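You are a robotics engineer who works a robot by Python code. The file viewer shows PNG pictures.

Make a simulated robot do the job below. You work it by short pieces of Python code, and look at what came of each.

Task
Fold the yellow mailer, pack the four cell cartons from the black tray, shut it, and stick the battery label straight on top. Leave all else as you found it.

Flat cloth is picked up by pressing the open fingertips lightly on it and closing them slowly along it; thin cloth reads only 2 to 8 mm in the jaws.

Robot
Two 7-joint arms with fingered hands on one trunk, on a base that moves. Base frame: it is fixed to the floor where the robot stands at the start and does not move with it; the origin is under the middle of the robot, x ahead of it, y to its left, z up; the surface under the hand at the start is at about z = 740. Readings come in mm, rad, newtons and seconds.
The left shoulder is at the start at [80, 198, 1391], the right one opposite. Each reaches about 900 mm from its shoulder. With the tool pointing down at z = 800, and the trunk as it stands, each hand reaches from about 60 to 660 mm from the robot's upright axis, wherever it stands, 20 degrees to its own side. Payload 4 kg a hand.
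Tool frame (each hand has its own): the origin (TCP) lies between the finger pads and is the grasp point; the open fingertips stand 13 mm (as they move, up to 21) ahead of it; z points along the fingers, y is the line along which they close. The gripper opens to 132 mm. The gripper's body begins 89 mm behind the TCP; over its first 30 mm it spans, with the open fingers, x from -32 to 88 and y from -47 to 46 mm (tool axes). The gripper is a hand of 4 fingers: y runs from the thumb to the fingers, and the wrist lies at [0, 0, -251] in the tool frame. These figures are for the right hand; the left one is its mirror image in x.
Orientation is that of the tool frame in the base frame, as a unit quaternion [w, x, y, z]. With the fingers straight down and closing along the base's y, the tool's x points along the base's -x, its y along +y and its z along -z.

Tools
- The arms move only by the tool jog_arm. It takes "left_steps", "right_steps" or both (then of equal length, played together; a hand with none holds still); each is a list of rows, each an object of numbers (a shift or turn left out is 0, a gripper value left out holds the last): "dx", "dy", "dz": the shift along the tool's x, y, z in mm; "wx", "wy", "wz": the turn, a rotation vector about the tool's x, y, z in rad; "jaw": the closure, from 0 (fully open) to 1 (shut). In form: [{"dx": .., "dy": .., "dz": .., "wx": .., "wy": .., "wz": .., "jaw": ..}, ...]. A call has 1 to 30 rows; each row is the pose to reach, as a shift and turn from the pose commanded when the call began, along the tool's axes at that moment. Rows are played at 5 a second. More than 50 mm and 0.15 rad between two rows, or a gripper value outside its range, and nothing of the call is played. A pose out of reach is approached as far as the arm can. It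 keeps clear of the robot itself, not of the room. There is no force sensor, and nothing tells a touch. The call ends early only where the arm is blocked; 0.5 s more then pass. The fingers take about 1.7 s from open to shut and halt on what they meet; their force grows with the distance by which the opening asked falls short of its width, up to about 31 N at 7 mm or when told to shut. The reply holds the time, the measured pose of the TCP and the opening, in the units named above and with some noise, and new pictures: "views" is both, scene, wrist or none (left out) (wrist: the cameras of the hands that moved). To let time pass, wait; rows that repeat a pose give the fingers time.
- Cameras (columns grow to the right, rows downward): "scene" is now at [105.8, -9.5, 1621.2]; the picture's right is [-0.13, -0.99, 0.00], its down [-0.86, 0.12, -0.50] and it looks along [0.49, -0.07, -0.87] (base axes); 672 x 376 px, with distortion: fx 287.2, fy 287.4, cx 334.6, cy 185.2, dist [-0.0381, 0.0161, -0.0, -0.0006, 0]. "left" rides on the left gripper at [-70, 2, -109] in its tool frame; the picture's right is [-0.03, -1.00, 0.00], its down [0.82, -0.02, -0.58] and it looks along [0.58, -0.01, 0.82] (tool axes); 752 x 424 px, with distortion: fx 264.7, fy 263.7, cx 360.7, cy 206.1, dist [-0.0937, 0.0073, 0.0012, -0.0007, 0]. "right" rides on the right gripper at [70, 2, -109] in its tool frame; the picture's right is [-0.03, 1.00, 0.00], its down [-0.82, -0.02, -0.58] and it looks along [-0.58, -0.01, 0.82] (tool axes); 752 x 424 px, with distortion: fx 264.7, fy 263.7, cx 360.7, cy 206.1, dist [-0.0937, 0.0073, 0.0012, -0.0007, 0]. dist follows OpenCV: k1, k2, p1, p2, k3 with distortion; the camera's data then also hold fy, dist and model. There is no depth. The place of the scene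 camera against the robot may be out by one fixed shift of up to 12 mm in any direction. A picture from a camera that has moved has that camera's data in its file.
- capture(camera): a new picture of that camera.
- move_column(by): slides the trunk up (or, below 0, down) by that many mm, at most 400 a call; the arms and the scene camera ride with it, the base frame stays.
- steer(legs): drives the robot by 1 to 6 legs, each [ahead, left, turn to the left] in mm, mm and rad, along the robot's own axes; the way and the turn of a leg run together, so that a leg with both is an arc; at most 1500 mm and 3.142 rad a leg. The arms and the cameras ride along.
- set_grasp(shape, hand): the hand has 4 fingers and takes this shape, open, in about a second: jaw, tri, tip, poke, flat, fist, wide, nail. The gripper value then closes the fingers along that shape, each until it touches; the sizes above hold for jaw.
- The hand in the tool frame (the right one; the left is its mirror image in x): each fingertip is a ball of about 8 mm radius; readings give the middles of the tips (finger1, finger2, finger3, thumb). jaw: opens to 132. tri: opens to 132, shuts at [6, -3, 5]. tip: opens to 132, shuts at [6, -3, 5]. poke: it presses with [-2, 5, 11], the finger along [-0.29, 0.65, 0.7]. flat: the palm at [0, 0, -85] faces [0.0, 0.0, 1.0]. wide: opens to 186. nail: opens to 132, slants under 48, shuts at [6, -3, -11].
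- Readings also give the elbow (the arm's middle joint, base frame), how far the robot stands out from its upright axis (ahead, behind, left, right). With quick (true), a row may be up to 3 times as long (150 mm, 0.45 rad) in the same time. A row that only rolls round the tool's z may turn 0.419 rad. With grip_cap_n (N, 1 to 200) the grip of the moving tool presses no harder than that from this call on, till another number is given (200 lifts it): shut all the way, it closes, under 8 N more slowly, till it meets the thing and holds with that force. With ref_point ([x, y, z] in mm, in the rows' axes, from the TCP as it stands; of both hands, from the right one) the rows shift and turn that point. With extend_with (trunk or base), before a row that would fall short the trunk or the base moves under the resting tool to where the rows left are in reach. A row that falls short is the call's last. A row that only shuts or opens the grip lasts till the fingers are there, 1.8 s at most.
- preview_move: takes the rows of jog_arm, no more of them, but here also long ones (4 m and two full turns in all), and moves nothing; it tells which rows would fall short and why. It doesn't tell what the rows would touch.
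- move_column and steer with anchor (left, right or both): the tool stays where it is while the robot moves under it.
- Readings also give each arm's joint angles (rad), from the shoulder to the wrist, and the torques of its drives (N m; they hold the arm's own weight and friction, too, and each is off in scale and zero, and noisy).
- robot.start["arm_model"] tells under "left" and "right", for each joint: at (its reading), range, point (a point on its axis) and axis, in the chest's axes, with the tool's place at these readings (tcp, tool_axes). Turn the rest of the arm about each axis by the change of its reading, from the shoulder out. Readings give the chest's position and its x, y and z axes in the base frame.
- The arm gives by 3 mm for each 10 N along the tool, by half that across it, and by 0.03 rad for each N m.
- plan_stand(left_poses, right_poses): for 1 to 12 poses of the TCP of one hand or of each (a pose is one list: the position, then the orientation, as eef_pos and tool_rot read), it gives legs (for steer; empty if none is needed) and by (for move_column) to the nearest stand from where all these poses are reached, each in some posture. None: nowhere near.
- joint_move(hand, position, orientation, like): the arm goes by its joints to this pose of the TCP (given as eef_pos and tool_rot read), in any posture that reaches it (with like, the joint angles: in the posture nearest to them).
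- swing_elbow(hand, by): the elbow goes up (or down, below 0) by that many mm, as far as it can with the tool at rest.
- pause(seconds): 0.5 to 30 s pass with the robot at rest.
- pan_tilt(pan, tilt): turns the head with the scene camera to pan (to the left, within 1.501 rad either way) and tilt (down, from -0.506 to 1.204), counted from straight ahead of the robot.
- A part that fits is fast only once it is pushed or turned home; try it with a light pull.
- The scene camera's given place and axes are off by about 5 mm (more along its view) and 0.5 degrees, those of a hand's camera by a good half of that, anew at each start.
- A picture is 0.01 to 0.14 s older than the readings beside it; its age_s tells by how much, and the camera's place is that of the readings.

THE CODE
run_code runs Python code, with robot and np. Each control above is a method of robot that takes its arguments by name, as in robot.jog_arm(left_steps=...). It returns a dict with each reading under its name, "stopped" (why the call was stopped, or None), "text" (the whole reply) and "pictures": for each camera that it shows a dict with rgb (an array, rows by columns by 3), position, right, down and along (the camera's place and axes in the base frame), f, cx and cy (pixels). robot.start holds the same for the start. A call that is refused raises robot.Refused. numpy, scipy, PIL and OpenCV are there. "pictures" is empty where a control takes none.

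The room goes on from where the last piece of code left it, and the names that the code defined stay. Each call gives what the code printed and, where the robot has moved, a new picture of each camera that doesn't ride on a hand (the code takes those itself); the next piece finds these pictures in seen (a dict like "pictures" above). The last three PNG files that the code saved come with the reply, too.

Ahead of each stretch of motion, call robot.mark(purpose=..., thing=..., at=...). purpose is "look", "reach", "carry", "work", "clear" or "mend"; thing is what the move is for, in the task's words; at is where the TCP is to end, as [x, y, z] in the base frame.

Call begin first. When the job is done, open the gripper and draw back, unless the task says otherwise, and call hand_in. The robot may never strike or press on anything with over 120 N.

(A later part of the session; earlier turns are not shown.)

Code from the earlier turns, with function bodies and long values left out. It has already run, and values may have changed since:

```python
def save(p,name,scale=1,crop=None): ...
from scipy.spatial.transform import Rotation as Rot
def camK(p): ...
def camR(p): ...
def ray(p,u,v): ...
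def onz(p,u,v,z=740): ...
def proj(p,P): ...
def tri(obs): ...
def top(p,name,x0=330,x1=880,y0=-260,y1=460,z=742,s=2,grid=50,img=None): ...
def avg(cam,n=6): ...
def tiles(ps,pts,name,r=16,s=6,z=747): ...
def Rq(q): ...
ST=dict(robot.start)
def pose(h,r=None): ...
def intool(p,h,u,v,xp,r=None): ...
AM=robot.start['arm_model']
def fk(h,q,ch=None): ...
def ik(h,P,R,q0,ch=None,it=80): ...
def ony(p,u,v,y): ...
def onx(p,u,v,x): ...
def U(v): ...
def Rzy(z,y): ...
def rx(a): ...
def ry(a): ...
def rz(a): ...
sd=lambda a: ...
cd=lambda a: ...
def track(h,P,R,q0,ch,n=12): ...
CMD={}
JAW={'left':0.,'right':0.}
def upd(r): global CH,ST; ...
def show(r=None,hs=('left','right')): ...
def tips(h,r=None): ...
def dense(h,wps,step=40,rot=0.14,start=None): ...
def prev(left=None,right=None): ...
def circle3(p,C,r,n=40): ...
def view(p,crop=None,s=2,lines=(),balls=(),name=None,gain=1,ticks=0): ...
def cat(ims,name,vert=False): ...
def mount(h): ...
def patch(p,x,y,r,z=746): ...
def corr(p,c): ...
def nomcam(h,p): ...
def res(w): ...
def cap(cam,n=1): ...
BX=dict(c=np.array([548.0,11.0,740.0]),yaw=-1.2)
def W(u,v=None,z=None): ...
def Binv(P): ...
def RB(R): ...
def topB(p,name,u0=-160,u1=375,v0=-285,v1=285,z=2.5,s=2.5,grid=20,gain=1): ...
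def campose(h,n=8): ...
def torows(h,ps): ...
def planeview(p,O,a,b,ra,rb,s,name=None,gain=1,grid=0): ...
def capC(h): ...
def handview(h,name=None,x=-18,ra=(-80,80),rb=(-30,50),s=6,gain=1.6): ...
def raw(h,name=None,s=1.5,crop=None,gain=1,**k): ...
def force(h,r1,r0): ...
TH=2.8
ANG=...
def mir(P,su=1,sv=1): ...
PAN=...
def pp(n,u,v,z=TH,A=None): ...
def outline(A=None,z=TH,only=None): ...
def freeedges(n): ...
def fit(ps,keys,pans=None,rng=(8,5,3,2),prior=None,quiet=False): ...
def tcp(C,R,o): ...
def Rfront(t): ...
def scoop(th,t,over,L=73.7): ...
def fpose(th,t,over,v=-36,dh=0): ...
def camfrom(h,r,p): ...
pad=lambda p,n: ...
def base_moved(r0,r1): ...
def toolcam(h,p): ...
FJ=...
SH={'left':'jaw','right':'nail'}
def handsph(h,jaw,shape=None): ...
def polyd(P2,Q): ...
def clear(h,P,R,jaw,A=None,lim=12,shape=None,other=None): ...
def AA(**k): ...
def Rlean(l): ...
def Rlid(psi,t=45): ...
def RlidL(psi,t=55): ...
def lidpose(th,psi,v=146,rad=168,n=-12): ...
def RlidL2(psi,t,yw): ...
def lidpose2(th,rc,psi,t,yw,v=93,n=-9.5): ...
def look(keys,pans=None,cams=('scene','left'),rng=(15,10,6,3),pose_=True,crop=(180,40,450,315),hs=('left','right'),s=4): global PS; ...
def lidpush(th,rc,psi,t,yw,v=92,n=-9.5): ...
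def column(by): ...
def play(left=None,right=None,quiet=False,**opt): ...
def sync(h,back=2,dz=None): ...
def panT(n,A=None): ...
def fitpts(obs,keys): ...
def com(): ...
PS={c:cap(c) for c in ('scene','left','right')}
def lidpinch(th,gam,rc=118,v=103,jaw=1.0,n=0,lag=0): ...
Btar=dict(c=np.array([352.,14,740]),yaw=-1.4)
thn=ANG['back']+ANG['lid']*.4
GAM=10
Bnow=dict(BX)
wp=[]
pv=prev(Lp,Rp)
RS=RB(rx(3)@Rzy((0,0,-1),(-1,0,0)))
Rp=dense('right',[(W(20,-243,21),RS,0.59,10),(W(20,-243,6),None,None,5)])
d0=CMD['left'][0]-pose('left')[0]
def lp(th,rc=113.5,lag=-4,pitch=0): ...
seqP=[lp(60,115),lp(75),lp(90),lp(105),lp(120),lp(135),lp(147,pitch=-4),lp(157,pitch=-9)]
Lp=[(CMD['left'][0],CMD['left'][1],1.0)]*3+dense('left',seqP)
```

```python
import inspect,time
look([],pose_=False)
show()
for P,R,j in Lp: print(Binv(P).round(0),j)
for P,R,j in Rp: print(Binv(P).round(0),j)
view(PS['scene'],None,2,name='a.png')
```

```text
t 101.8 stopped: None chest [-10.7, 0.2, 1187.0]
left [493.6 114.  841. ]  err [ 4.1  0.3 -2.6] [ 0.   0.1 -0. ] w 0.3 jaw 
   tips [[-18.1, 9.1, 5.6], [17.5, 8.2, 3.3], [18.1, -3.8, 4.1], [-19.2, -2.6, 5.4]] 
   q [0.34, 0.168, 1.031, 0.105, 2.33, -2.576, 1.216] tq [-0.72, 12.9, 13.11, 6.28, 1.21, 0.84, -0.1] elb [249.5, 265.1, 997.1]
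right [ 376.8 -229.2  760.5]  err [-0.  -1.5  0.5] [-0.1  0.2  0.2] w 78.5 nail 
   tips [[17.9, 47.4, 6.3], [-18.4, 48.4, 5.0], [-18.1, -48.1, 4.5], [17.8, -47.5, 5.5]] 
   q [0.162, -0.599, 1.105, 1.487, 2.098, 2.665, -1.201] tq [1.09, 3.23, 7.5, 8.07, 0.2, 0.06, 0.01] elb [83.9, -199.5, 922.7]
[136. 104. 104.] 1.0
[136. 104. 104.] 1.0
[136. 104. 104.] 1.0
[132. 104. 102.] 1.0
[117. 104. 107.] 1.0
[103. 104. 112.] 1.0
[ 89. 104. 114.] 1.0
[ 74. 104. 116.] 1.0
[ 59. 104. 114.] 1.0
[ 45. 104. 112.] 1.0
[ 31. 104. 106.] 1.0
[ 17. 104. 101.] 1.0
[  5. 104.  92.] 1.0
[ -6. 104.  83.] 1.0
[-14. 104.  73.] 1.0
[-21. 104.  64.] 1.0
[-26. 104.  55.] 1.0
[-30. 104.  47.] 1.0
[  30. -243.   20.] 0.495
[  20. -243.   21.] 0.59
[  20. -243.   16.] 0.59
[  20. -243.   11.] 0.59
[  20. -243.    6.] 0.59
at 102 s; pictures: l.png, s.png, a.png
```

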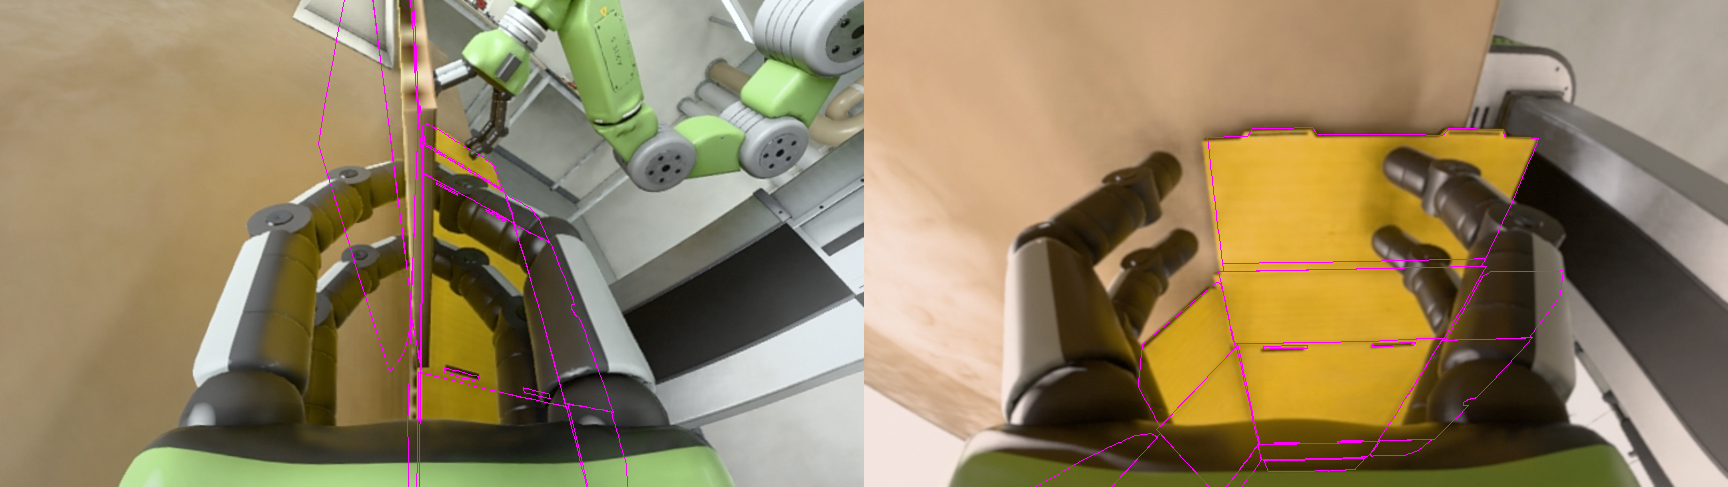

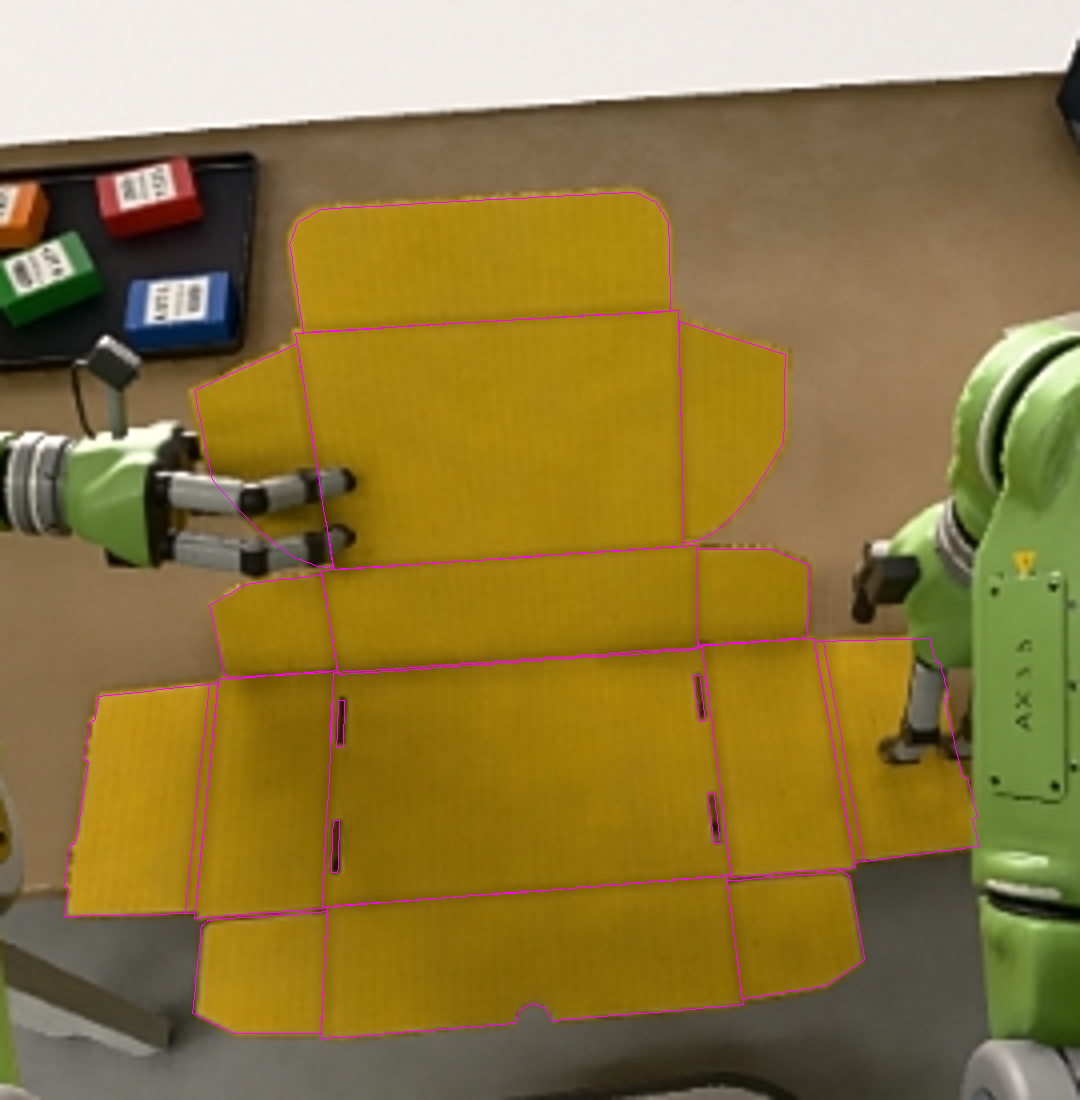

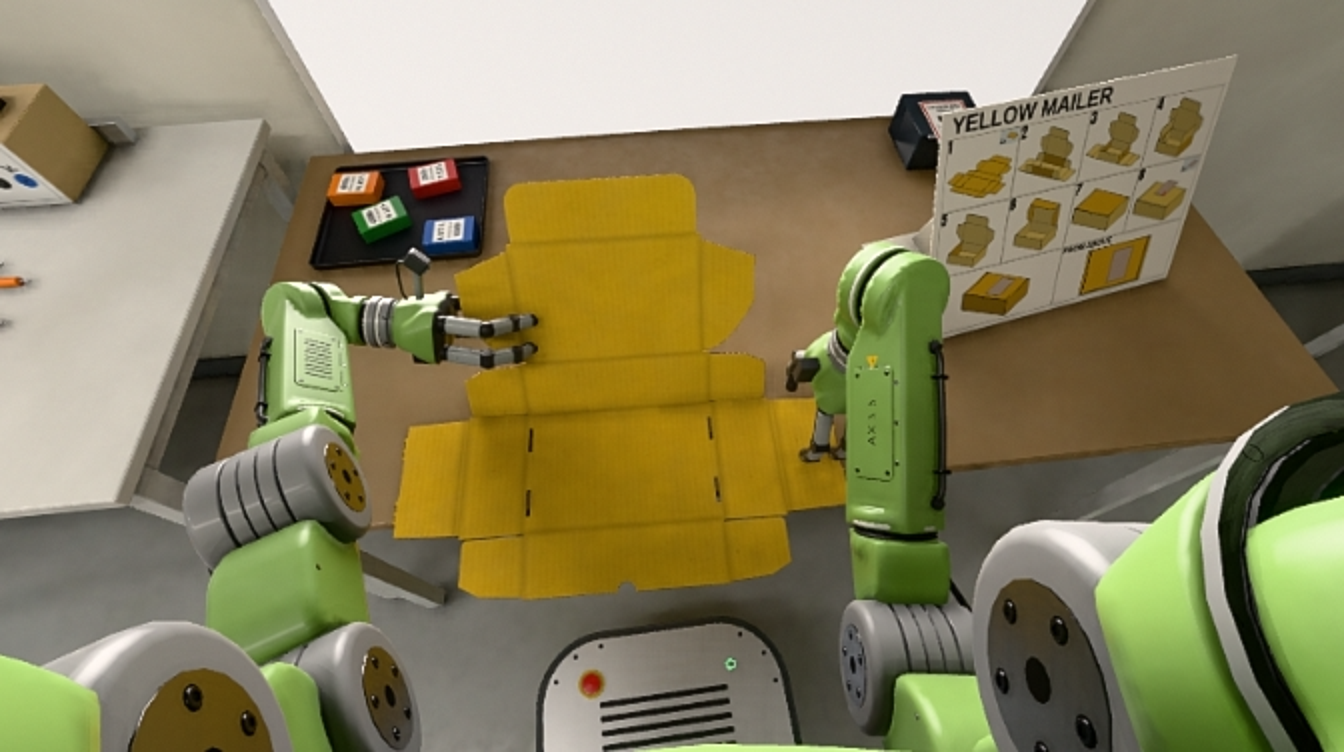

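```python
robot.mark(purpose='work',thing='back wall of the yellow mailer',at=list(map(float,Lp[-1][0])))
r0=ST
r=play(Lp,Rp)
print(force('right',r,r0))
ANG['back']=157;ANG['lid']=0
look(['back','lid'],['back','lid','tuck','dustL','dustR'],pose_=['sideL','inL','sideR','inR'],crop=(160,100,500,376))
```

```text
t 105.9 stopped: None chest [-13.6, -1.7, 1191.1]
left [329.5 123.5 792.1]  err [6.3 1.2 5.4] [-0.7 -1.5  0.2] w 0.3 jaw 
   tips [[-18.1, 9.1, 5.6], [17.9, 11.9, 5.6], [17.6, -0.9, 3.1], [-18.2, -3.3, 4.5]] 
   q [0.609, -0.698, 1.253, 0.799, 2.48, -2.801, -0.4] tq [-0.22, -0.97, 4.05, 2.84, -3.65, -2.89, 0.4] elb [75.2, 200.8, 937.5]
right [ 357.4 -228.8  746.5]  err [-0.1 -1.7  0.5] [0.1 0.1 0.1] w 54.1 nail 
   tips [[17.8, 36.4, -6.7], [-18.0, 34.7, -6.9], [-18.2, -35.2, -7.1], [18.4, -34.4, -7.0]] 
   q [0.155, -0.632, 1.019, 1.578, 2.14, 2.594, -1.143] tq [1.17, 1.51, 6.32, 6.64, -0.04, -0.13, -0.03] elb [63.3, -197.9, 911.6]
[1.218 0.79  3.274]
{'x': np.float64(346.5), 'y': np.float64(18.2), 'yaw': np.float64(-3.7)} n 101 med 0.45
{'back': np.float64(143.2), 'lid': np.float64(24.7)} n 208 med 0.42
at 108 s; pictures: scene, l.png, s.png
```

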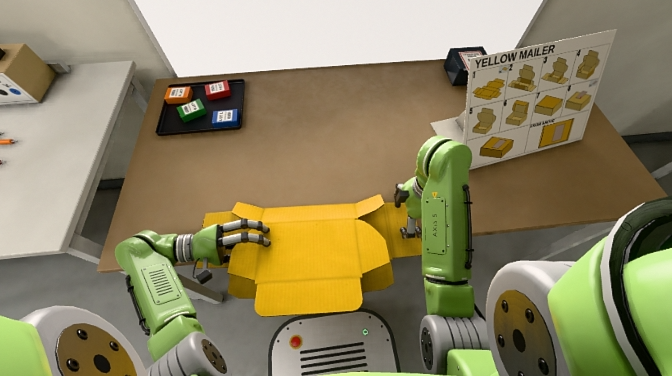

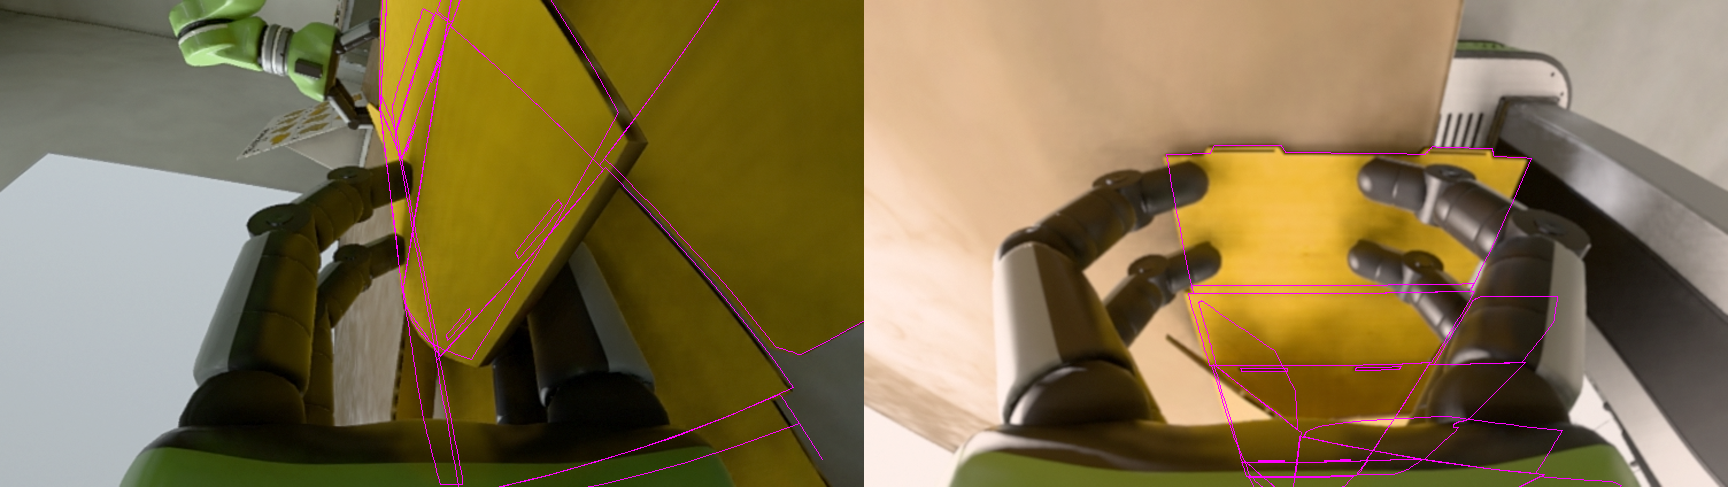

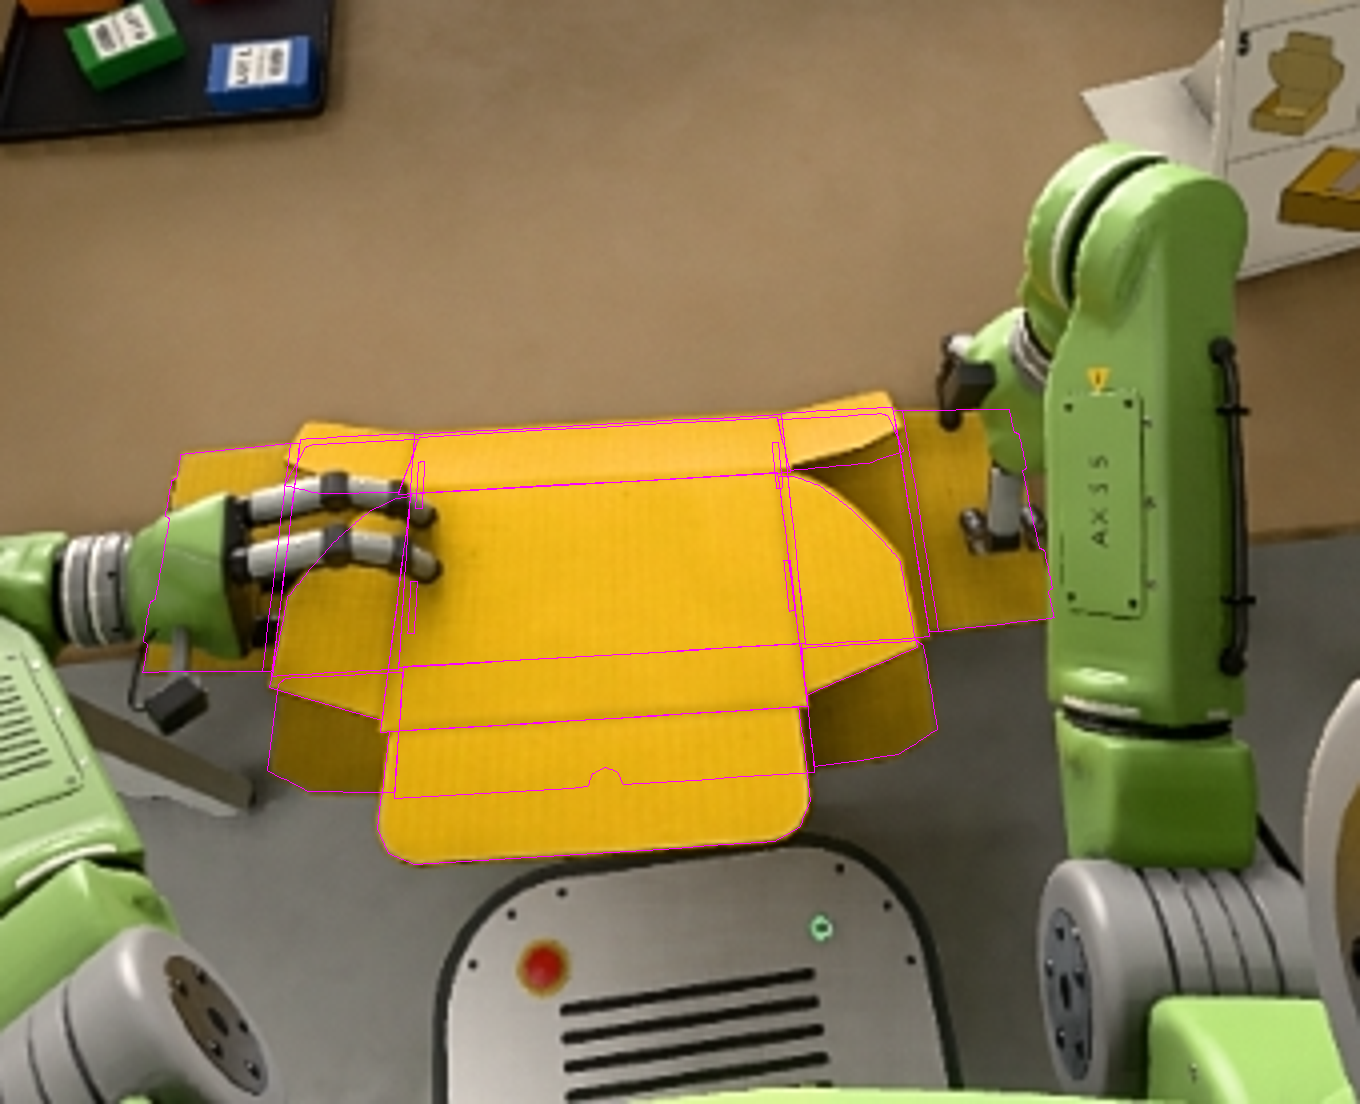

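```python
fit([PS['scene'],PS['right']],['earBL','earBR'],['earBL','earBR'],rng=(20,12,6,3))
for k,(ws,T) in FJ.items():
    print(k)
    for w,t in list(zip(ws,T))[::2]: print('  ',round(w),np.round(t,0))
print(AM['left']['range'],AM['right']['range'])
print(Binv(pose('left')[0]), Binv(tips('left')))
def pdist(n,h,P,R,jaw,A,shape=None):
    C,rad,nm=handsph(h,jaw,shape);Cb=Binv(C@R.T+P);Rn,t=panT(n,A);L=(Cb-t)@Rn
    d=np.hypot(polyd(L[:,:2],PAN[n][3]),np.maximum(0,np.abs(L[:,2]-TH/2)-TH/2))-rad;i=d.argmin();return d[i],nm[i],L[i]
def push(n,h,path,A,a0,lim=10,other=None,every=1):
    a=a0;A=dict(A)
    for k,(P,R,j) in enumerate(path):
        for it in range(200):
            A[n]=a;d,nm,L=pdist(n,h,P,R,j,A)
            if d>=0 or a>=180: break
            a+=1
        if k%every==0: print(k,Binv(P).round(0),round(j,2),n,a,f'{nm} {d:.0f}',L.round(0),[c for c in clear(h,P,R,j,A,lim,other=other) if not c.startswith(n)])
```

```text
{'earBL': np.float64(-13.9), 'earBR': np.float64(-15.2)} n 82 med 0.6
jaw
   0 [ 35 -42  21 -13   8   5]
   100 [ 57 -51  59 -17  58   5]
nail
   0 [ 44. -44.  28. -19.   8. -11.]
   48 [ 61 -53  51 -21  32 -11]
   132 [ 56. -49.  68. -18.  74.   5.]
wide
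   0 [ 35 -42  21 -13   8   5]
   100 [ 57 -51  59 -17  58   5]
   186 [ 68 -61  88 -33 101 -13]
[[-1.8675, 1.8675], [-1.15192, 2.16421], [-0.45379, 1.65806], [0.03491, 2.56563], [-2.86234, 2.86234], [-2.86234, 2.86234], [-3.00197, 3.00197]] [[-1.8675, 1.8675], [-1.15192, 2.16421], [-0.45379, 1.65806], [0.03491, 2.56563], [-2.86234, 2.86234], [-2.86234, 2.86234], [-3.00197, 3.00197]]
[-23.669 104.027  52.1  ] [[-37.335  94.092  64.602]
 [ -2.462 100.095  57.411]
 [ -6.896 104.258  45.87 ]
 [-41.279  96.871  53.125]]
at 108 s; pictures: none, as the robot has not moved
```

```python
RD=CMD['right'][1].copy();RD=RB(Rzy((0,0,-1),(-1,0,0)))
def RLt(t,yaw=0): return RB(rz(yaw)@Rzy((0,-sd(t),-cd(t)),(1,0,0)))
L1_=[Lp[i] for i in (16,15,14,13,12,11,10,9,8,7,6,5,4)]
P0,R0_,j0=CMD['right'][0],CMD['right'][1],JAW['right']
R1_=[(P0+[0,0,-4],R0_,j0)]*9
R1_+=dense('right',[(W(17,-236,24),RD,0.47,30),(W(14,-200,30),RD,0.4,40),(W(15,-70,30),RD,.4,45),(W(17,-35,22),RD,.4,40),(W(17,-30,14),RD,.4,12),(W(17,-30,1),RD,.4,7)],start=R1_[-1])
L1_+=[L1_[-1]]*(len(R1_)-len(L1_)-2)
Lw=[(L1_[-1][0],L1_[-1][1],0.75),(W(104,130,104),None,0.45,30),(W(80,172,72),RLt(32),0.1,30),(W(44,188,33),RLt(45),0,30)]
L1_+=dense('left',Lw,start=L1_[-1])
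print(len(L1_),len(R1_))
for k in range(len(L1_)):
    th=[150,143,137,130,125,118,111,105,98,91,83,76,69][min(k,12)] if k<len(R1_) else 65
    A=AA(back=th,lid=3,earBL=-5,earBR=-5);l=L1_[k];r_=R1_[min(k,len(R1_)-1)]
    print(k,th,Binv(l[0]).round(0),round(l[2],2),clear('left',*l,A,8,other=r_) if k>16 else '','|',Binv(r_[0]).round(0),[c for c in clear('right',*r_,A,10) if not c.startswith(('table','inR','base','sp','side'))])
prev(L1_,R1_);
```

```text
30 18
0 150 [-25. 102.  55.] 1.0  | [  27. -244.    2.] []
1 143 [-21. 103.  64.] 1.0  | [  27. -244.    2.] []
2 137 [-13. 103.  73.] 1.0  | [  27. -244.    2.] []
3 130 [ -6. 103.  83.] 1.0  | [  27. -244.    2.] []
4 125 [  6. 103.  92.] 1.0  | [  27. -244.    2.] []
5 118 [ 18. 103. 101.] 1.0  | [  27. -244.    2.] []
6 111 [ 32. 103. 106.] 1.0  | [  27. -244.    2.] []
7 105 [ 45. 104. 112.] 1.0  | [  27. -244.    2.] []
8 98 [ 60. 104. 114.] 1.0  | [  27. -244.    2.] []
9 91 [ 75. 104. 116.] 1.0  | [  17. -236.   24.] []
10 83 [ 89. 104. 114.] 1.0  | [  14. -200.   30.] ['earBR:T-m(in) 10']
11 76 [104. 105. 112.] 1.0  | [  14. -157.   30.] []
12 69 [118. 105. 107.] 1.0  | [  15. -113.   30.] []
13 69 [118. 105. 107.] 1.0  | [ 15. -70.  30.] []
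14 69 [118. 105. 107.] 1.0  | [ 17. -35.  22.] ['back:T+d(in) 7']
15 69 [118. 105. 107.] 1.0  | [ 17. -30.  14.] ['back:T-d(in) 4']
16 69 [118. 105. 107.] 0.88  | [ 17. -30.   8.] ['back:T-d(in) 2']
17 69 [118. 105. 107.] 0.75 [] | [ 17. -30.   1.] ['back:T-d(in) 1']
18 65 [113. 113. 106.] 0.65 [] | [ 17. -30.   1.] ['back:T-d(in) 1']
19 65 [109. 122. 105.] 0.55 [] | [ 17. -30.   1.] ['back:T-d(in) 1']
20 65 [104. 130. 104.] 0.45 [] | [ 17. -30.   1.] ['back:T-d(in) 1']
21 65 [101. 136.  99.] 0.4 [] | [ 17. -30.   1.] ['back:T-d(in) 1']
22 65 [ 97. 142.  95.] 0.35 [] | [ 17. -30.   1.] ['back:T-d(in) 1']
23 65 [ 94. 148.  90.] 0.3 [] | [ 17. -30.   1.] ['back:T-d(in) 1']
24 65 [ 90. 154.  86.] 0.25 [] | [ 17. -30.   1.] ['back:T-d(in) 1']
25 65 [ 87. 160.  81.] 0.2 [] | [ 17. -30.   1.] ['back:T-d(in) 1']
26 65 [ 83. 166.  77.] 0.15 ['dustL:F-p(out) 7'] | [ 17. -30.   1.] ['back:T-d(in) 1']
27 65 [ 80. 172.  72.] 0.1 ['dustL:F-p(out) 3'] | [ 17. -30.   1.] ['back:T-d(in) 1']
28 65 [ 62. 180.  52.] 0.05 [] | [ 17. -30.   1.] ['back:T-d(in) 1']
29 65 [ 44. 188.  33.] 0.0 ['earBL:F-d(out) -2', 'sideL:T+d(in) 6', 'spL:T+d(in) 6', 'inL:T+d(in) 6'] | [ 17. -30.   1.] ['back:T-d(in) 1']
every row is in reach
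left fingertips at the last pose, as now bent (base frame): [[411.0, 188.0, 782.0], [415.0, 214.0, 757.0], [403.0, 215.0, 758.0], [399.0, 188.0, 782.0]]
right fingertips at the last pose, as now bent (base frame): [[326.0, -29.0, 748.0], [328.0, 6.0, 748.0], [398.0, 2.0, 748.0], [396.0, -34.0, 748.0]]
at 108 s; pictures: scene
```

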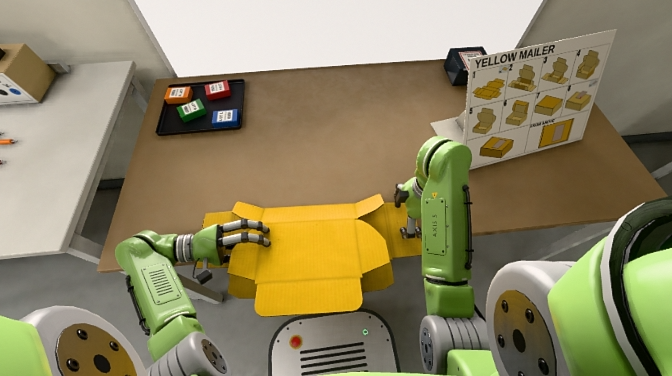

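```python
R1_=R1_[:14]+dense('right',[(W(15,-35,23),RD,.4,40),(W(15.5,-30,14),RD,.4,12),(W(15.5,-30,2),RD,.4,6)],start=R1_[13])
robot.mark(purpose='work',thing='back wall of the yellow mailer',at=list(map(float,L1_[12][0])))
r=play(L1_[:13],R1_[:15]);rA=r
ANG.update(back=69,lid=3,earBL=-5,earBR=-5)
look(['back','lid','earBL','earBR'],['back','lid','tuck','dustL','dustR','earBL','earBR'],cams=('scene',),pose_=['sideL','inL','sideR','inR','front','earFL','earFR'],crop=(160,30,500,340))
```

```text
t 111.8 stopped: None chest [-10.6, 0.8, 1187.7]
left [475.4 117.4 848.2]  err [4.5 2.  1.2] [-0.   0.1  0.2] w 0.3 jaw 
   tips [[-18.1, 9.1, 5.6], [17.0, 9.7, 4.6], [18.2, -3.3, 2.9], [-18.2, -3.3, 4.5]] 
   q [0.361, 0.016, 1.134, 0.225, 2.381, -2.621, 1.115] tq [-0.22, 10.01, 11.34, 5.22, 0.21, -0.24, -0.11] elb [224.7, 258.1, 985.9]
right [360.1 -19.5 761.4]  err [ 0.9 -1.8 -1.6] [0.  0.2 0.2] w 79.6 nail 
   tips [[18.7, 48.2, 5.8], [-17.7, 48.7, 5.0], [-18.3, -48.4, 4.8], [17.8, -47.1, 4.6]] 
   q [-0.546, -0.524, 1.175, 1.312, 2.094, 2.578, -0.433] tq [1.49, 3.65, 8.44, 8.19, 0.2, 0.0, 0.05] elb [105.6, -173.4, 933.1]
{'x': np.float64(347.4), 'y': np.float64(17.4), 'yaw': np.float64(-2.5)} n 218 med 0.4
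{'back': np.float64(62.2), 'lid': np.float64(8.8), 'earBL': np.float64(-8.2), 'earBR': np.float64(-10.4)} n 199 med 0.42
at 112 s; pictures: scene, l.png, s.png
```

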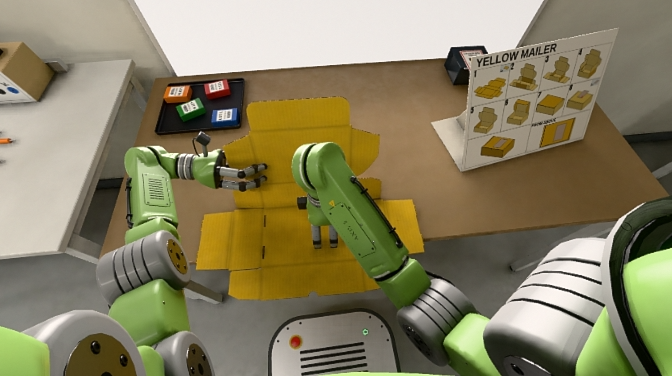

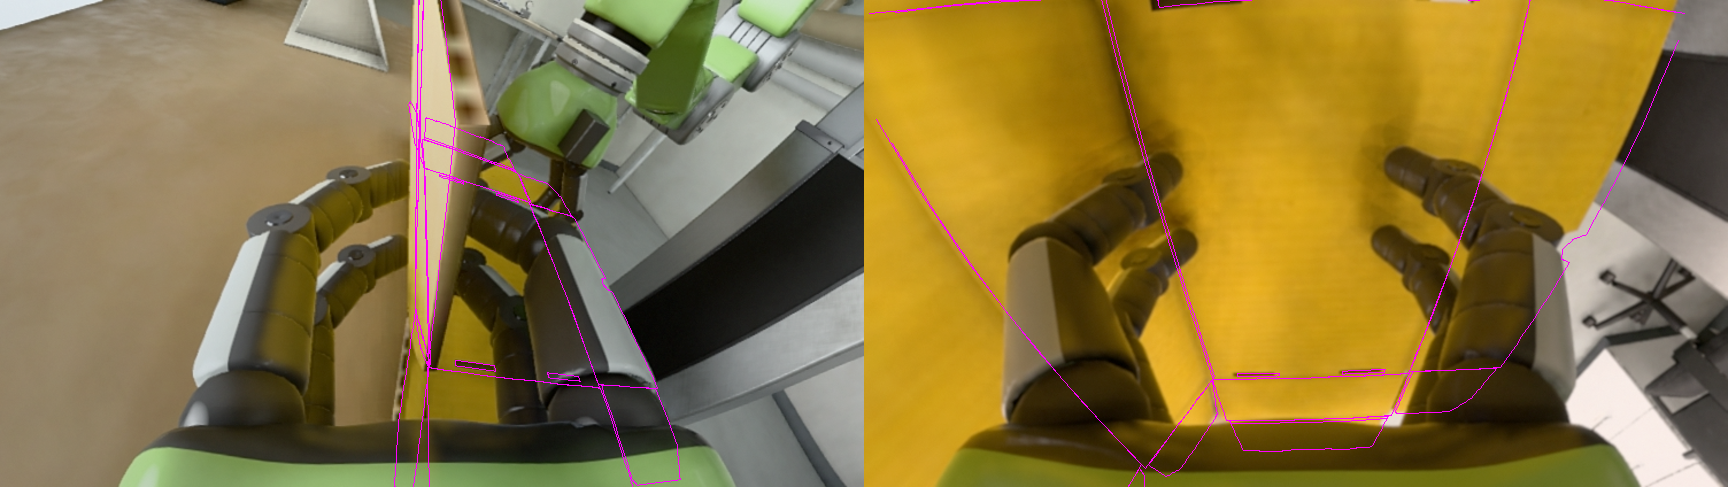

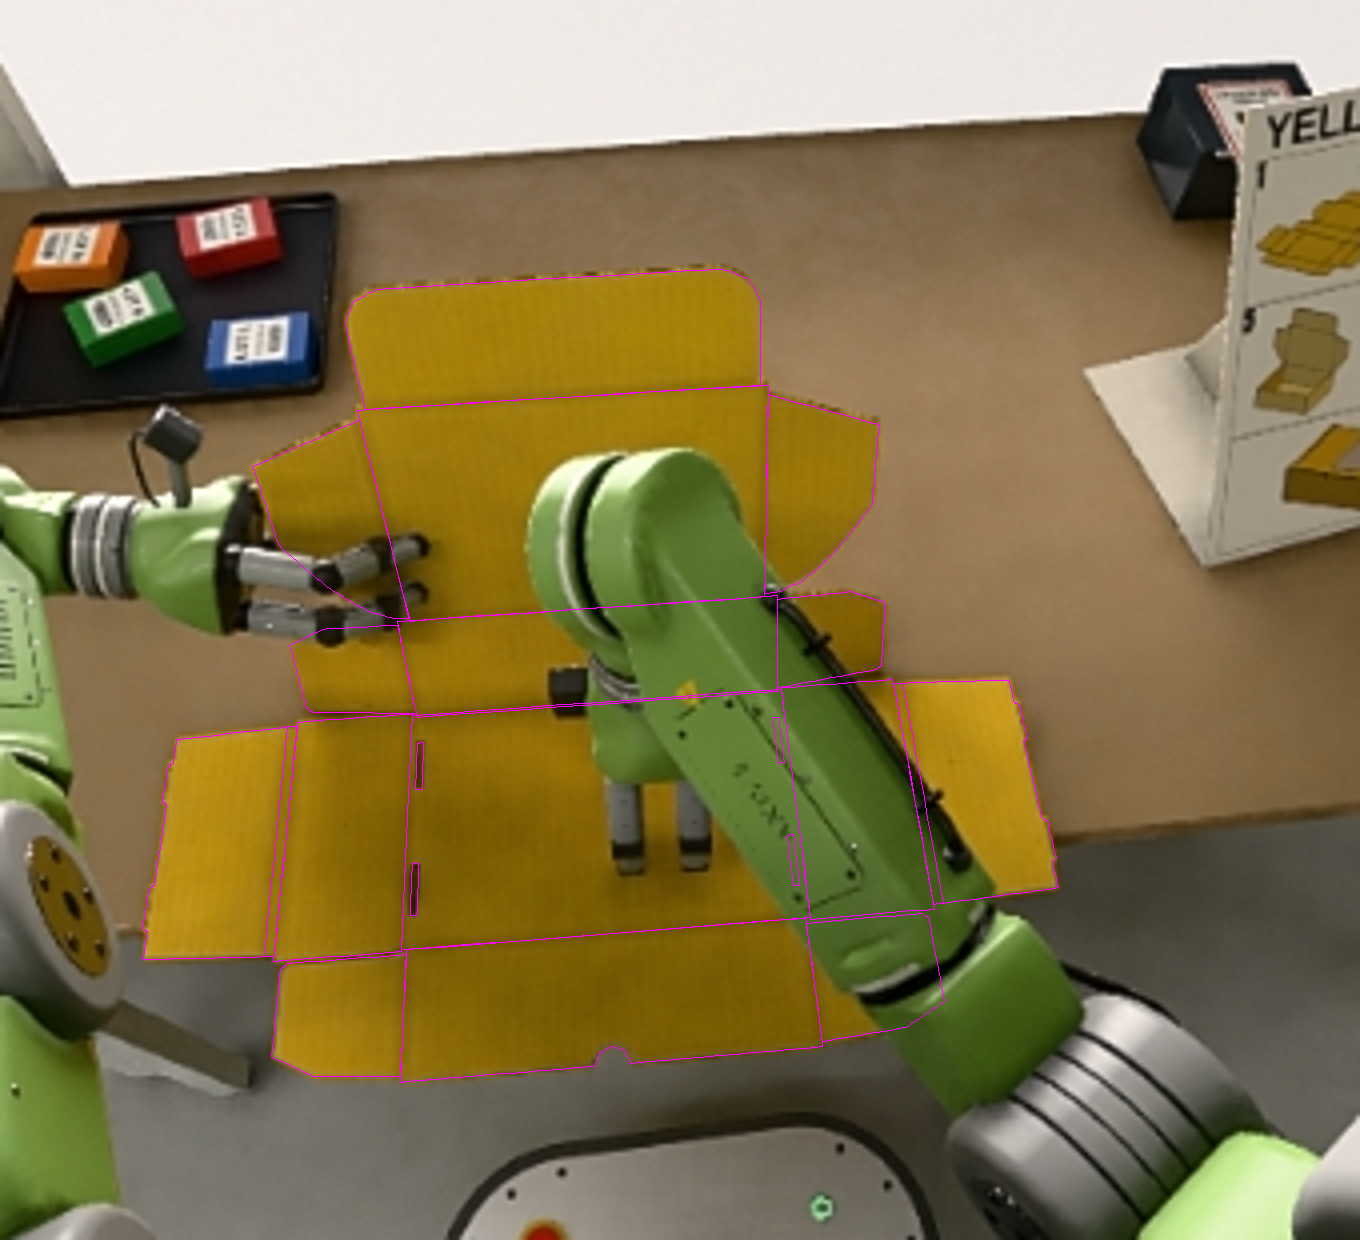

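```python
RD=RB(Rzy((0,0,-1),(-1,0,0)))
Rp=dense('right',[(W(15.5,-30,13),RD,.4,12),(W(15.5,-30,2),RD,.4,6)])
Lp=[(CMD['left'][0],CMD['left'][1],1.0)]
Lp+=dense('left',[(W(118,108,106),None,0.75),(W(112,130,100),None,0.45,30),(W(88,174,68),RLt(32),0.1,30),(W(56,188,32),RLt(45),0,30)])
robot.mark(purpose='reach',thing='left back ear of the yellow mailer',at=list(map(float,Lp[-1][0])))
r=play(Lp,Rp);print(force('right',r,rA))
look(['back','lid','earBL','earBR'],['back','lid','tuck','dustL','dustR','earBL','earBR'],cams=('scene',),pose_=['sideL','inL','sideR','inR','front','earFL','earFR'],crop=(160,30,500,340),s=3)
```

```text
t 115.8 stopped: None chest [-16.5, -2.1, 1190.3]
left [414.5 203.4 770.3]  err [ 2.8  0.7 -1.7] [ 0.3 -0.1  0.3] w 132.0 jaw 
   tips [[-17.7, 74.2, 6.2], [18.2, 74.3, 5.2], [17.5, -74.2, 5.0], [-19.0, -73.2, 5.2]] 
   q [0.469, -0.361, 1.276, 0.74, 1.831, -2.637, 0.775] tq [-0.59, 8.95, 12.54, 6.57, 0.86, 0.61, -0.06] elb [151.7, 242.4, 960.6]
right [362.2 -14.7 756.8]  err [ 0.7 -1.5 14.8] [ 0.7  0.1 -0. ] w 80.3 nail 
   tips [[18.0, 48.4, 5.2], [-17.7, 47.5, 5.1], [-18.3, -48.4, 4.8], [17.8, -47.1, 4.6]] 
   q [-0.543, -0.485, 1.134, 1.297, 2.138, 2.538, -0.417] tq [0.58, -1.54, -1.15, -3.36, 0.17, -0.92, 0.11] elb [112.1, -169.5, 928.3]
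[-12.391 -10.209  36.79 ]
{'x': np.float64(347.1), 'y': np.float64(17.9), 'yaw': np.float64(-2.5)} n 205 med 0.4
{'back': np.float64(64.4), 'lid': np.float64(7.5), 'earBL': np.float64(-6.2), 'earBR': np.float64(-9.2)} n 200 med 0.38
at 116 s; pictures: scene, l.png, s.png
```

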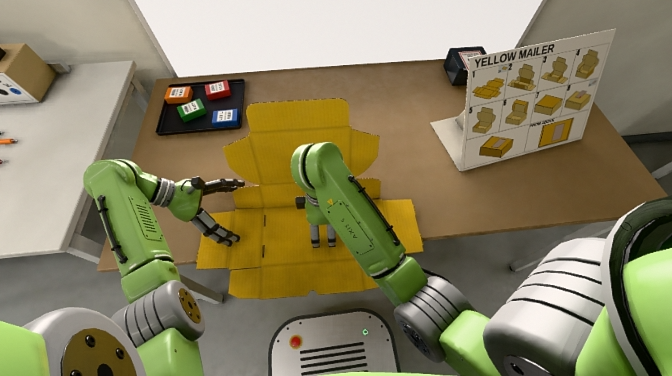

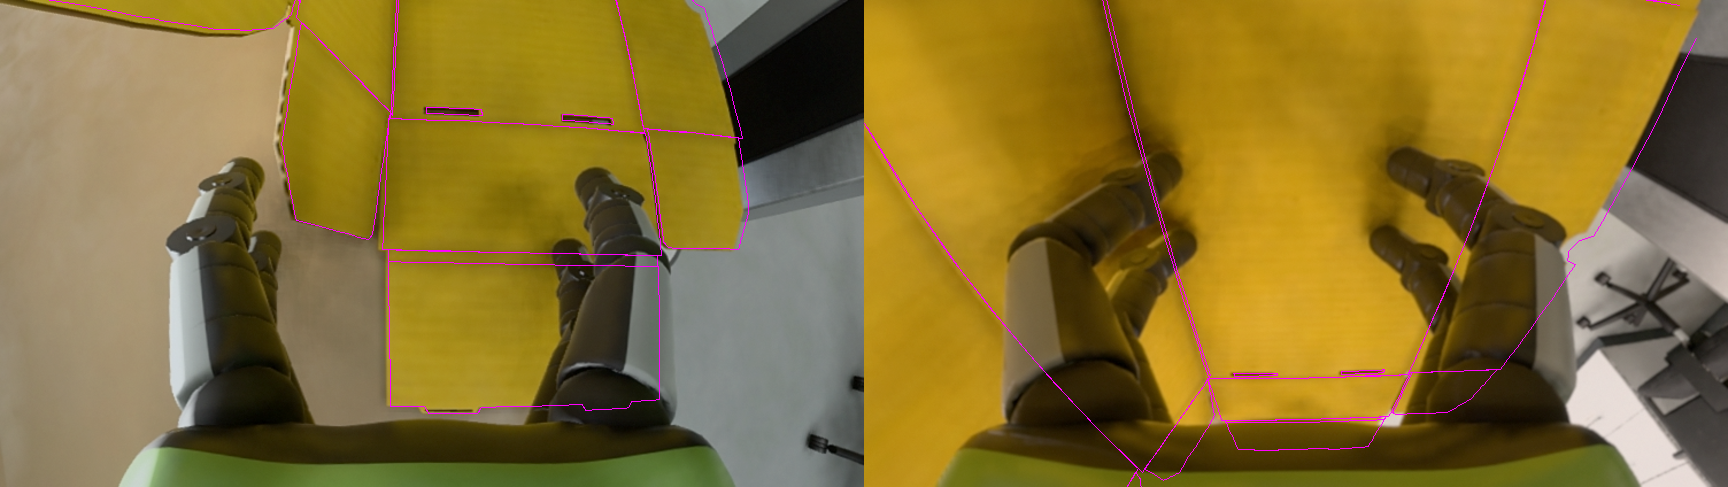

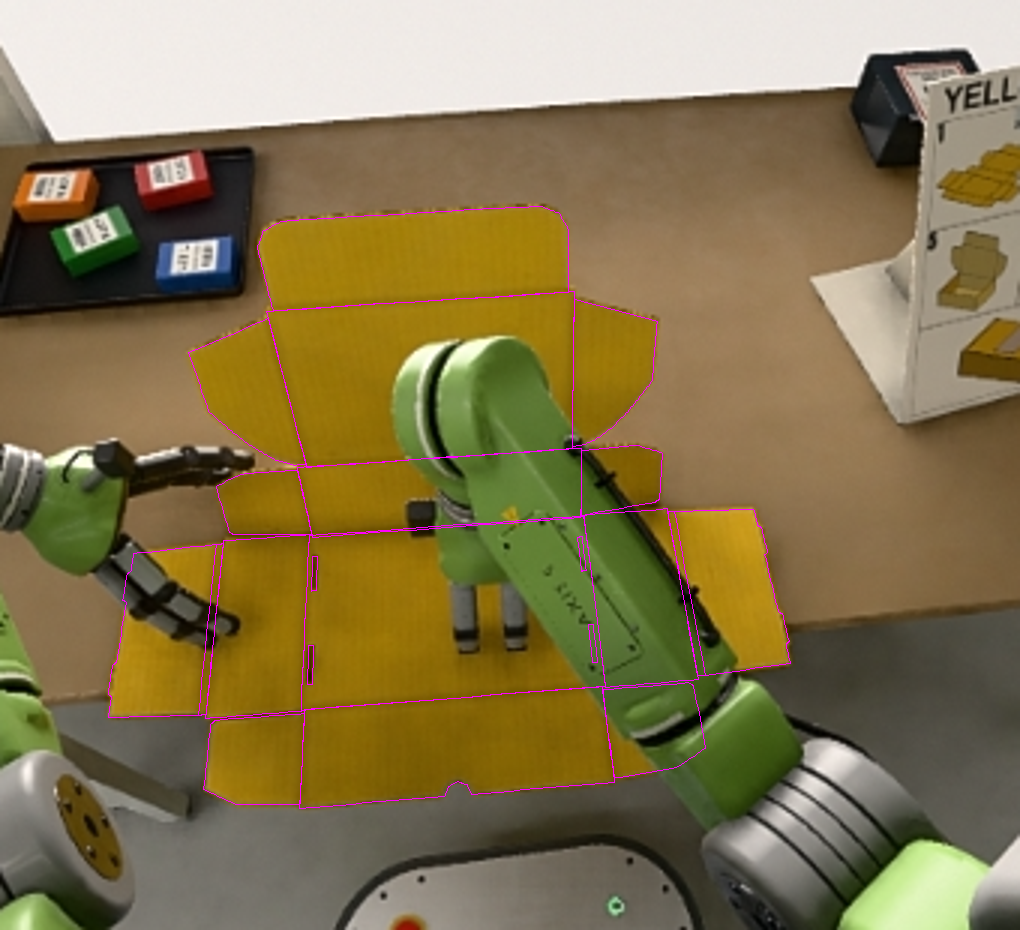

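```python
def tipoff(h,jaw,x,g,shape=None):
    ws,T=FJ[shape or SH[h]];w=ws[-1]*(1-jaw);f=[np.interp(w,ws,np.array(T)[:,i]) for i in range(6)]
    return np.array([x,g*f[4],f[5]])
def tw(h,C,R,jaw,x,g,step=25): return (tcp(W(*C),R,tipoff(h,jaw,x,g)),R,jaw,step)
R45=RLt(45)
pts=[((108,168,41),0.05),((84,168,41),.2),((60,165,41),.35),((42,154,41),.47),((30,138,41),.55),((25,118,41),.55),((26,96,41),.55),((33,74,41),.47),((46,55,40),.35),((60,44,39),.23),((72,41,39),.12)]
Lp=dense('left',[tw('left',C,R45,j,-18,1) for C,j in pts])
oth=(pose('right')[0],CMD['right'][1],0.4)
for th in (52,64,82):
    print(th);push('earBL','left',Lp,AA(back=th),-6,lim=5,other=oth)
prev(Lp);
```

```text
52
0 [ 37. 184.  32.] 0.05 earBL 20 F-m 0 [136. 184.  -9.] ['sideL:T+d(in) 5', 'spL:T+d(in) 5']
1 [ 30. 184.  32.] 0.12 earBL 27 F-m 1 [134. 193.  -9.] ['sideL:T+d(in) 5', 'spL:T+d(in) 5']
2 [ 23. 184.  32.] 0.2 earBL 32 F-m 1 [124. 188. -10.] ['sideL:T+d(in) 5', 'spL:T+d(in) 5']
3 [ 16. 183.  32.] 0.28 earBL 40 F-d 1 [105. 173.  -9.] ['sideL:F+d(in) 5', 'sideL:T+d(in) 5']
4 [  9. 181.  32.] 0.35 earBL 48 F-d 1 [ 97. 177.  -9.] ['sideL:F+d(in) 5', 'sideL:T+d(in) 5']
5 [ -1. 170.  32.] 0.47 earBL 64 F-d 1 [ 86. 180.  -9.] ['sideL:F+d(in) 5', 'sideL:T+d(in) 5']
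6 [ -8. 154.  32.] 0.55 earBL 80 F-d 0 [ 79. 181.  -8.] ['sideL:F+d(in) 5', 'sideL:T+d(in) 5']
7 [-13. 134.  32.] 0.55 earBL 98 F-d 1 [ 76. 182.  -8.] ['sideL:F+d(in) 5', 'sideL:T+d(in) 5']
8 [-12. 112.  32.] 0.55 earBL 117 F-d 1 [ 76. 184.  -8.] ['base:F+d(in) 5', 'base:T+d(in) 5', 'sideL:F+d(in) 5', 'sideL:T+d(in) 5']
9 [-10.  90.  32.] 0.47 earBL 135 F-d 1 [ 81. 190.  -9.] ['base:F+d(in) 5', 'base:T+d(in) 5']
10 [-5. 71. 31.] 0.35 earBL 149 F-d 1 [ 88. 196.  -7.] ['base:F+d(in) 4', 'base:T+d(in) 4']
11 [ 1. 60. 30.] 0.23 earBL 167 F+d 0 [ 76. 169.  -7.] ['base:F+d(in) 3', 'base:T+d(in) 3']
12 [ 6. 57. 30.] 0.12 earBL 179 F+d 0 [ 83. 169.  -8.] ['base:F+d(in) 3', 'base:T+d(in) 3', 'back:F+d(in) 1']
64
0 [ 37. 184.  32.] 0.05 earBL 9 F-m 0 [138. 183.  -9.] ['sideL:T+d(in) 5', 'spL:T+d(in) 5']
1 [ 30. 184.  32.] 0.12 earBL 17 F-m 1 [138. 190.  -8.] ['sideL:T+d(in) 5', 'spL:T+d(in) 5']
2 [ 23. 184.  32.] 0.2 earBL 24 F-m 0 [134. 192.  -9.] ['sideL:T+d(in) 5', 'spL:T+d(in) 5']
3 [ 16. 183.  32.] 0.28 earBL 34 F-d 1 [110. 170.  -9.] ['sideL:F+d(in) 5', 'sideL:T+d(in) 5']
4 [  9. 181.  32.] 0.35 earBL 44 F-d 1 [105. 174.  -9.] ['sideL:F+d(in) 5', 'sideL:T+d(in) 5']
5 [ -1. 170.  32.] 0.47 earBL 62 F-d 0 [ 97. 177.  -8.] ['sideL:F+d(in) 5', 'sideL:T+d(in) 5']
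6 [ -8. 154.  32.] 0.55 earBL 80 F-d 0 [ 91. 179.  -8.] ['sideL:F+d(in) 5', 'sideL:T+d(in) 5']
7 [-13. 134.  32.] 0.55 earBL 99 F-d 1 [ 89. 180.  -9.] ['sideL:F+d(in) 5', 'sideL:T+d(in) 5']
8 [-12. 112.  32.] 0.55 earBL 118 F-d 1 [ 90. 183.  -9.] ['base:F+d(in) 5', 'base:T+d(in) 5', 'sideL:F+d(in) 5', 'sideL:T+d(in) 5']
9 [-10.  90.  32.] 0.47 earBL 136 F-d 1 [ 93. 188.  -9.] ['base:F+d(in) 5', 'base:T+d(in) 5']
10 [-5. 71. 31.] 0.35 earBL 152 F-d 1 [ 98. 194.  -8.] ['base:F+d(in) 4', 'base:T+d(in) 4']
11 [ 1. 60. 30.] 0.23 earBL 169 F+d 1 [ 80. 169.  -9.] ['base:F+d(in) 3', 'base:T+d(in) 3']
12 [ 6. 57. 30.] 0.12 earBL 180 F+d -0 [ 85. 169.  -8.] ['base:F+d(in) 3', 'base:T+d(in) 3', 'back:F+d(in) -0']
82
0 [ 37. 184.  32.] 0.05 earBL -6 F-m 2 [140. 191.  -7.] ['sideL:T+d(in) 5', 'spL:T+d(in) 5']
1 [ 30. 184.  32.] 0.12 earBL 1 F-m 0 [133. 184.  -9.] ['sideL:T+d(in) 5', 'spL:T+d(in) 5']
2 [ 23. 184.  32.] 0.2 earBL 10 F-m 1 [132. 183. -10.] ['sideL:T+d(in) 5', 'spL:T+d(in) 5']
3 [ 16. 183.  32.] 0.28 earBL 22 F-d 0 [115. 166.  -8.] ['sideL:F+d(in) 5', 'sideL:T+d(in) 5']
4 [  9. 181.  32.] 0.35 earBL 35 F-d 0 [113. 169.  -8.] ['sideL:F+d(in) 5', 'sideL:T+d(in) 5']
5 [ -1. 170.  32.] 0.47 earBL 58 F-d 1 [110. 170.  -9.] ['sideL:F+d(in) 5', 'sideL:T+d(in) 5']
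6 [ -8. 154.  32.] 0.55 earBL 79 F-d 1 [109. 172.  -9.] ['sideL:F+d(in) 5', 'sideL:T+d(in) 5']
7 [-13. 134.  32.] 0.55 earBL 100 F-d 1 [108. 173.  -9.] ['sideL:F+d(in) 5', 'sideL:T+d(in) 5']
8 [-12. 112.  32.] 0.55 earBL 121 F-d 0 [108. 176.  -8.] ['base:F+d(in) 5', 'base:T+d(in) 5', 'sideL:F+d(in) 5', 'sideL:T+d(in) 5']
9 [-10.  90.  32.] 0.47 earBL 141 F-d 0 [109. 182.  -8.] ['base:F+d(in) 5', 'base:T+d(in) 5']
10 [-5. 71. 31.] 0.35 earBL 159 F-d 1 [110. 189.  -9.] ['base:F+d(in) 4', 'base:T+d(in) 4']
11 [ 1. 60. 30.] 0.23 earBL 171 F+d 0 [ 86. 168.  -8.] ['base:F+d(in) 3', 'base:T+d(in) 3']
12 [ 6. 57. 30.] 0.12 earBL 180 F+d -4 [ 87. 169.  -4.] ['base:F+d(in) 3', 'base:T+d(in) 3', 'back:F+d(in) -4']
every row is in reach
left fingertips at the last pose, as now bent (base frame): [[429.0, 56.0, 778.0], [431.0, 82.0, 753.0], [283.0, 89.0, 753.0], [282.0, 63.0, 779.0]]
at 116 s; pictures: scene
```

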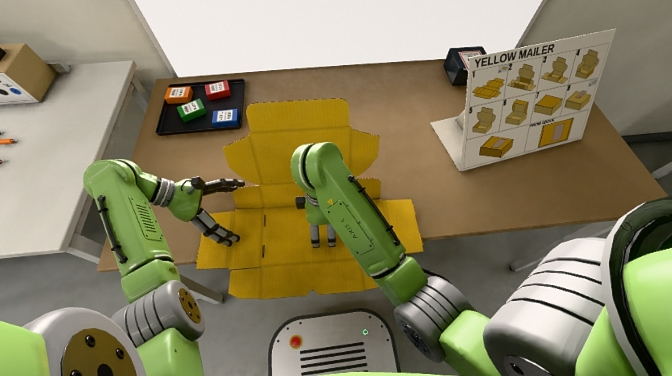

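```python
pts=[((108,167,42),0.05),((84,166,42),.2),((62,162,42),.35),((45,151,42),.47),((35,136,42),.55),((31,118,42),.55),((32,98,42),.55),((39,78,42),.47),((50,60,42),.35),((61,48,42),.23),((71,43,42),.12)]
Lp=dense('left',[tw('left',C,R45,j,-18,1) for C,j in pts])
robot.mark(purpose='work',thing='left back ear of the yellow mailer',at=list(map(float,Lp[-1][0])))
r=play(Lp)
ANG['earBL']=170
look(['back','lid'],['lid','tuck','dustL','dustR'],cams=('scene',),pose_=['sideL','inL','sideR','inR','front','earFL','earFR'],crop=(160,30,500,340),s=3)
```

```text
STOPPED stopped in row 9 (left hand): the arm was blocked; the commanded pose is now the measured one , tilt: [-0.133, 1.049]
stopped in row 9 (left hand): the arm was blocked; the commanded pose is now the measured one
t 118.3 stopped: stopped in row 9 (left hand): the arm was blocked; the commanded pose is now the measured one chest [-11.8, 0.7, 1188.7]
left [353.8 167.5 771. ]  err [-0.9 90.6 -1.8] [0.3 0.1 0.1] w 60.0 jaw 
   tips [[-18.2, 38.7, 4.6], [17.7, 37.9, 5.1], [17.5, -37.9, 4.5], [-18.3, -37.9, 4.2]] 
   q [0.456, -0.728, 1.41, 0.984, 1.834, -2.634, 0.791] tq [-1.04, 4.83, 11.28, 6.66, 0.93, 0.53, -0.05] elb [83.6, 204.8, 956.0]
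Traceback (most recent call last):
  File "code88", line 4, in <module>
    r=play(Lp)
  File "code66", line 14, in play
    raise RuntimeError('stopped')
RuntimeError: stopped
at 118 s; pictures: scene
```

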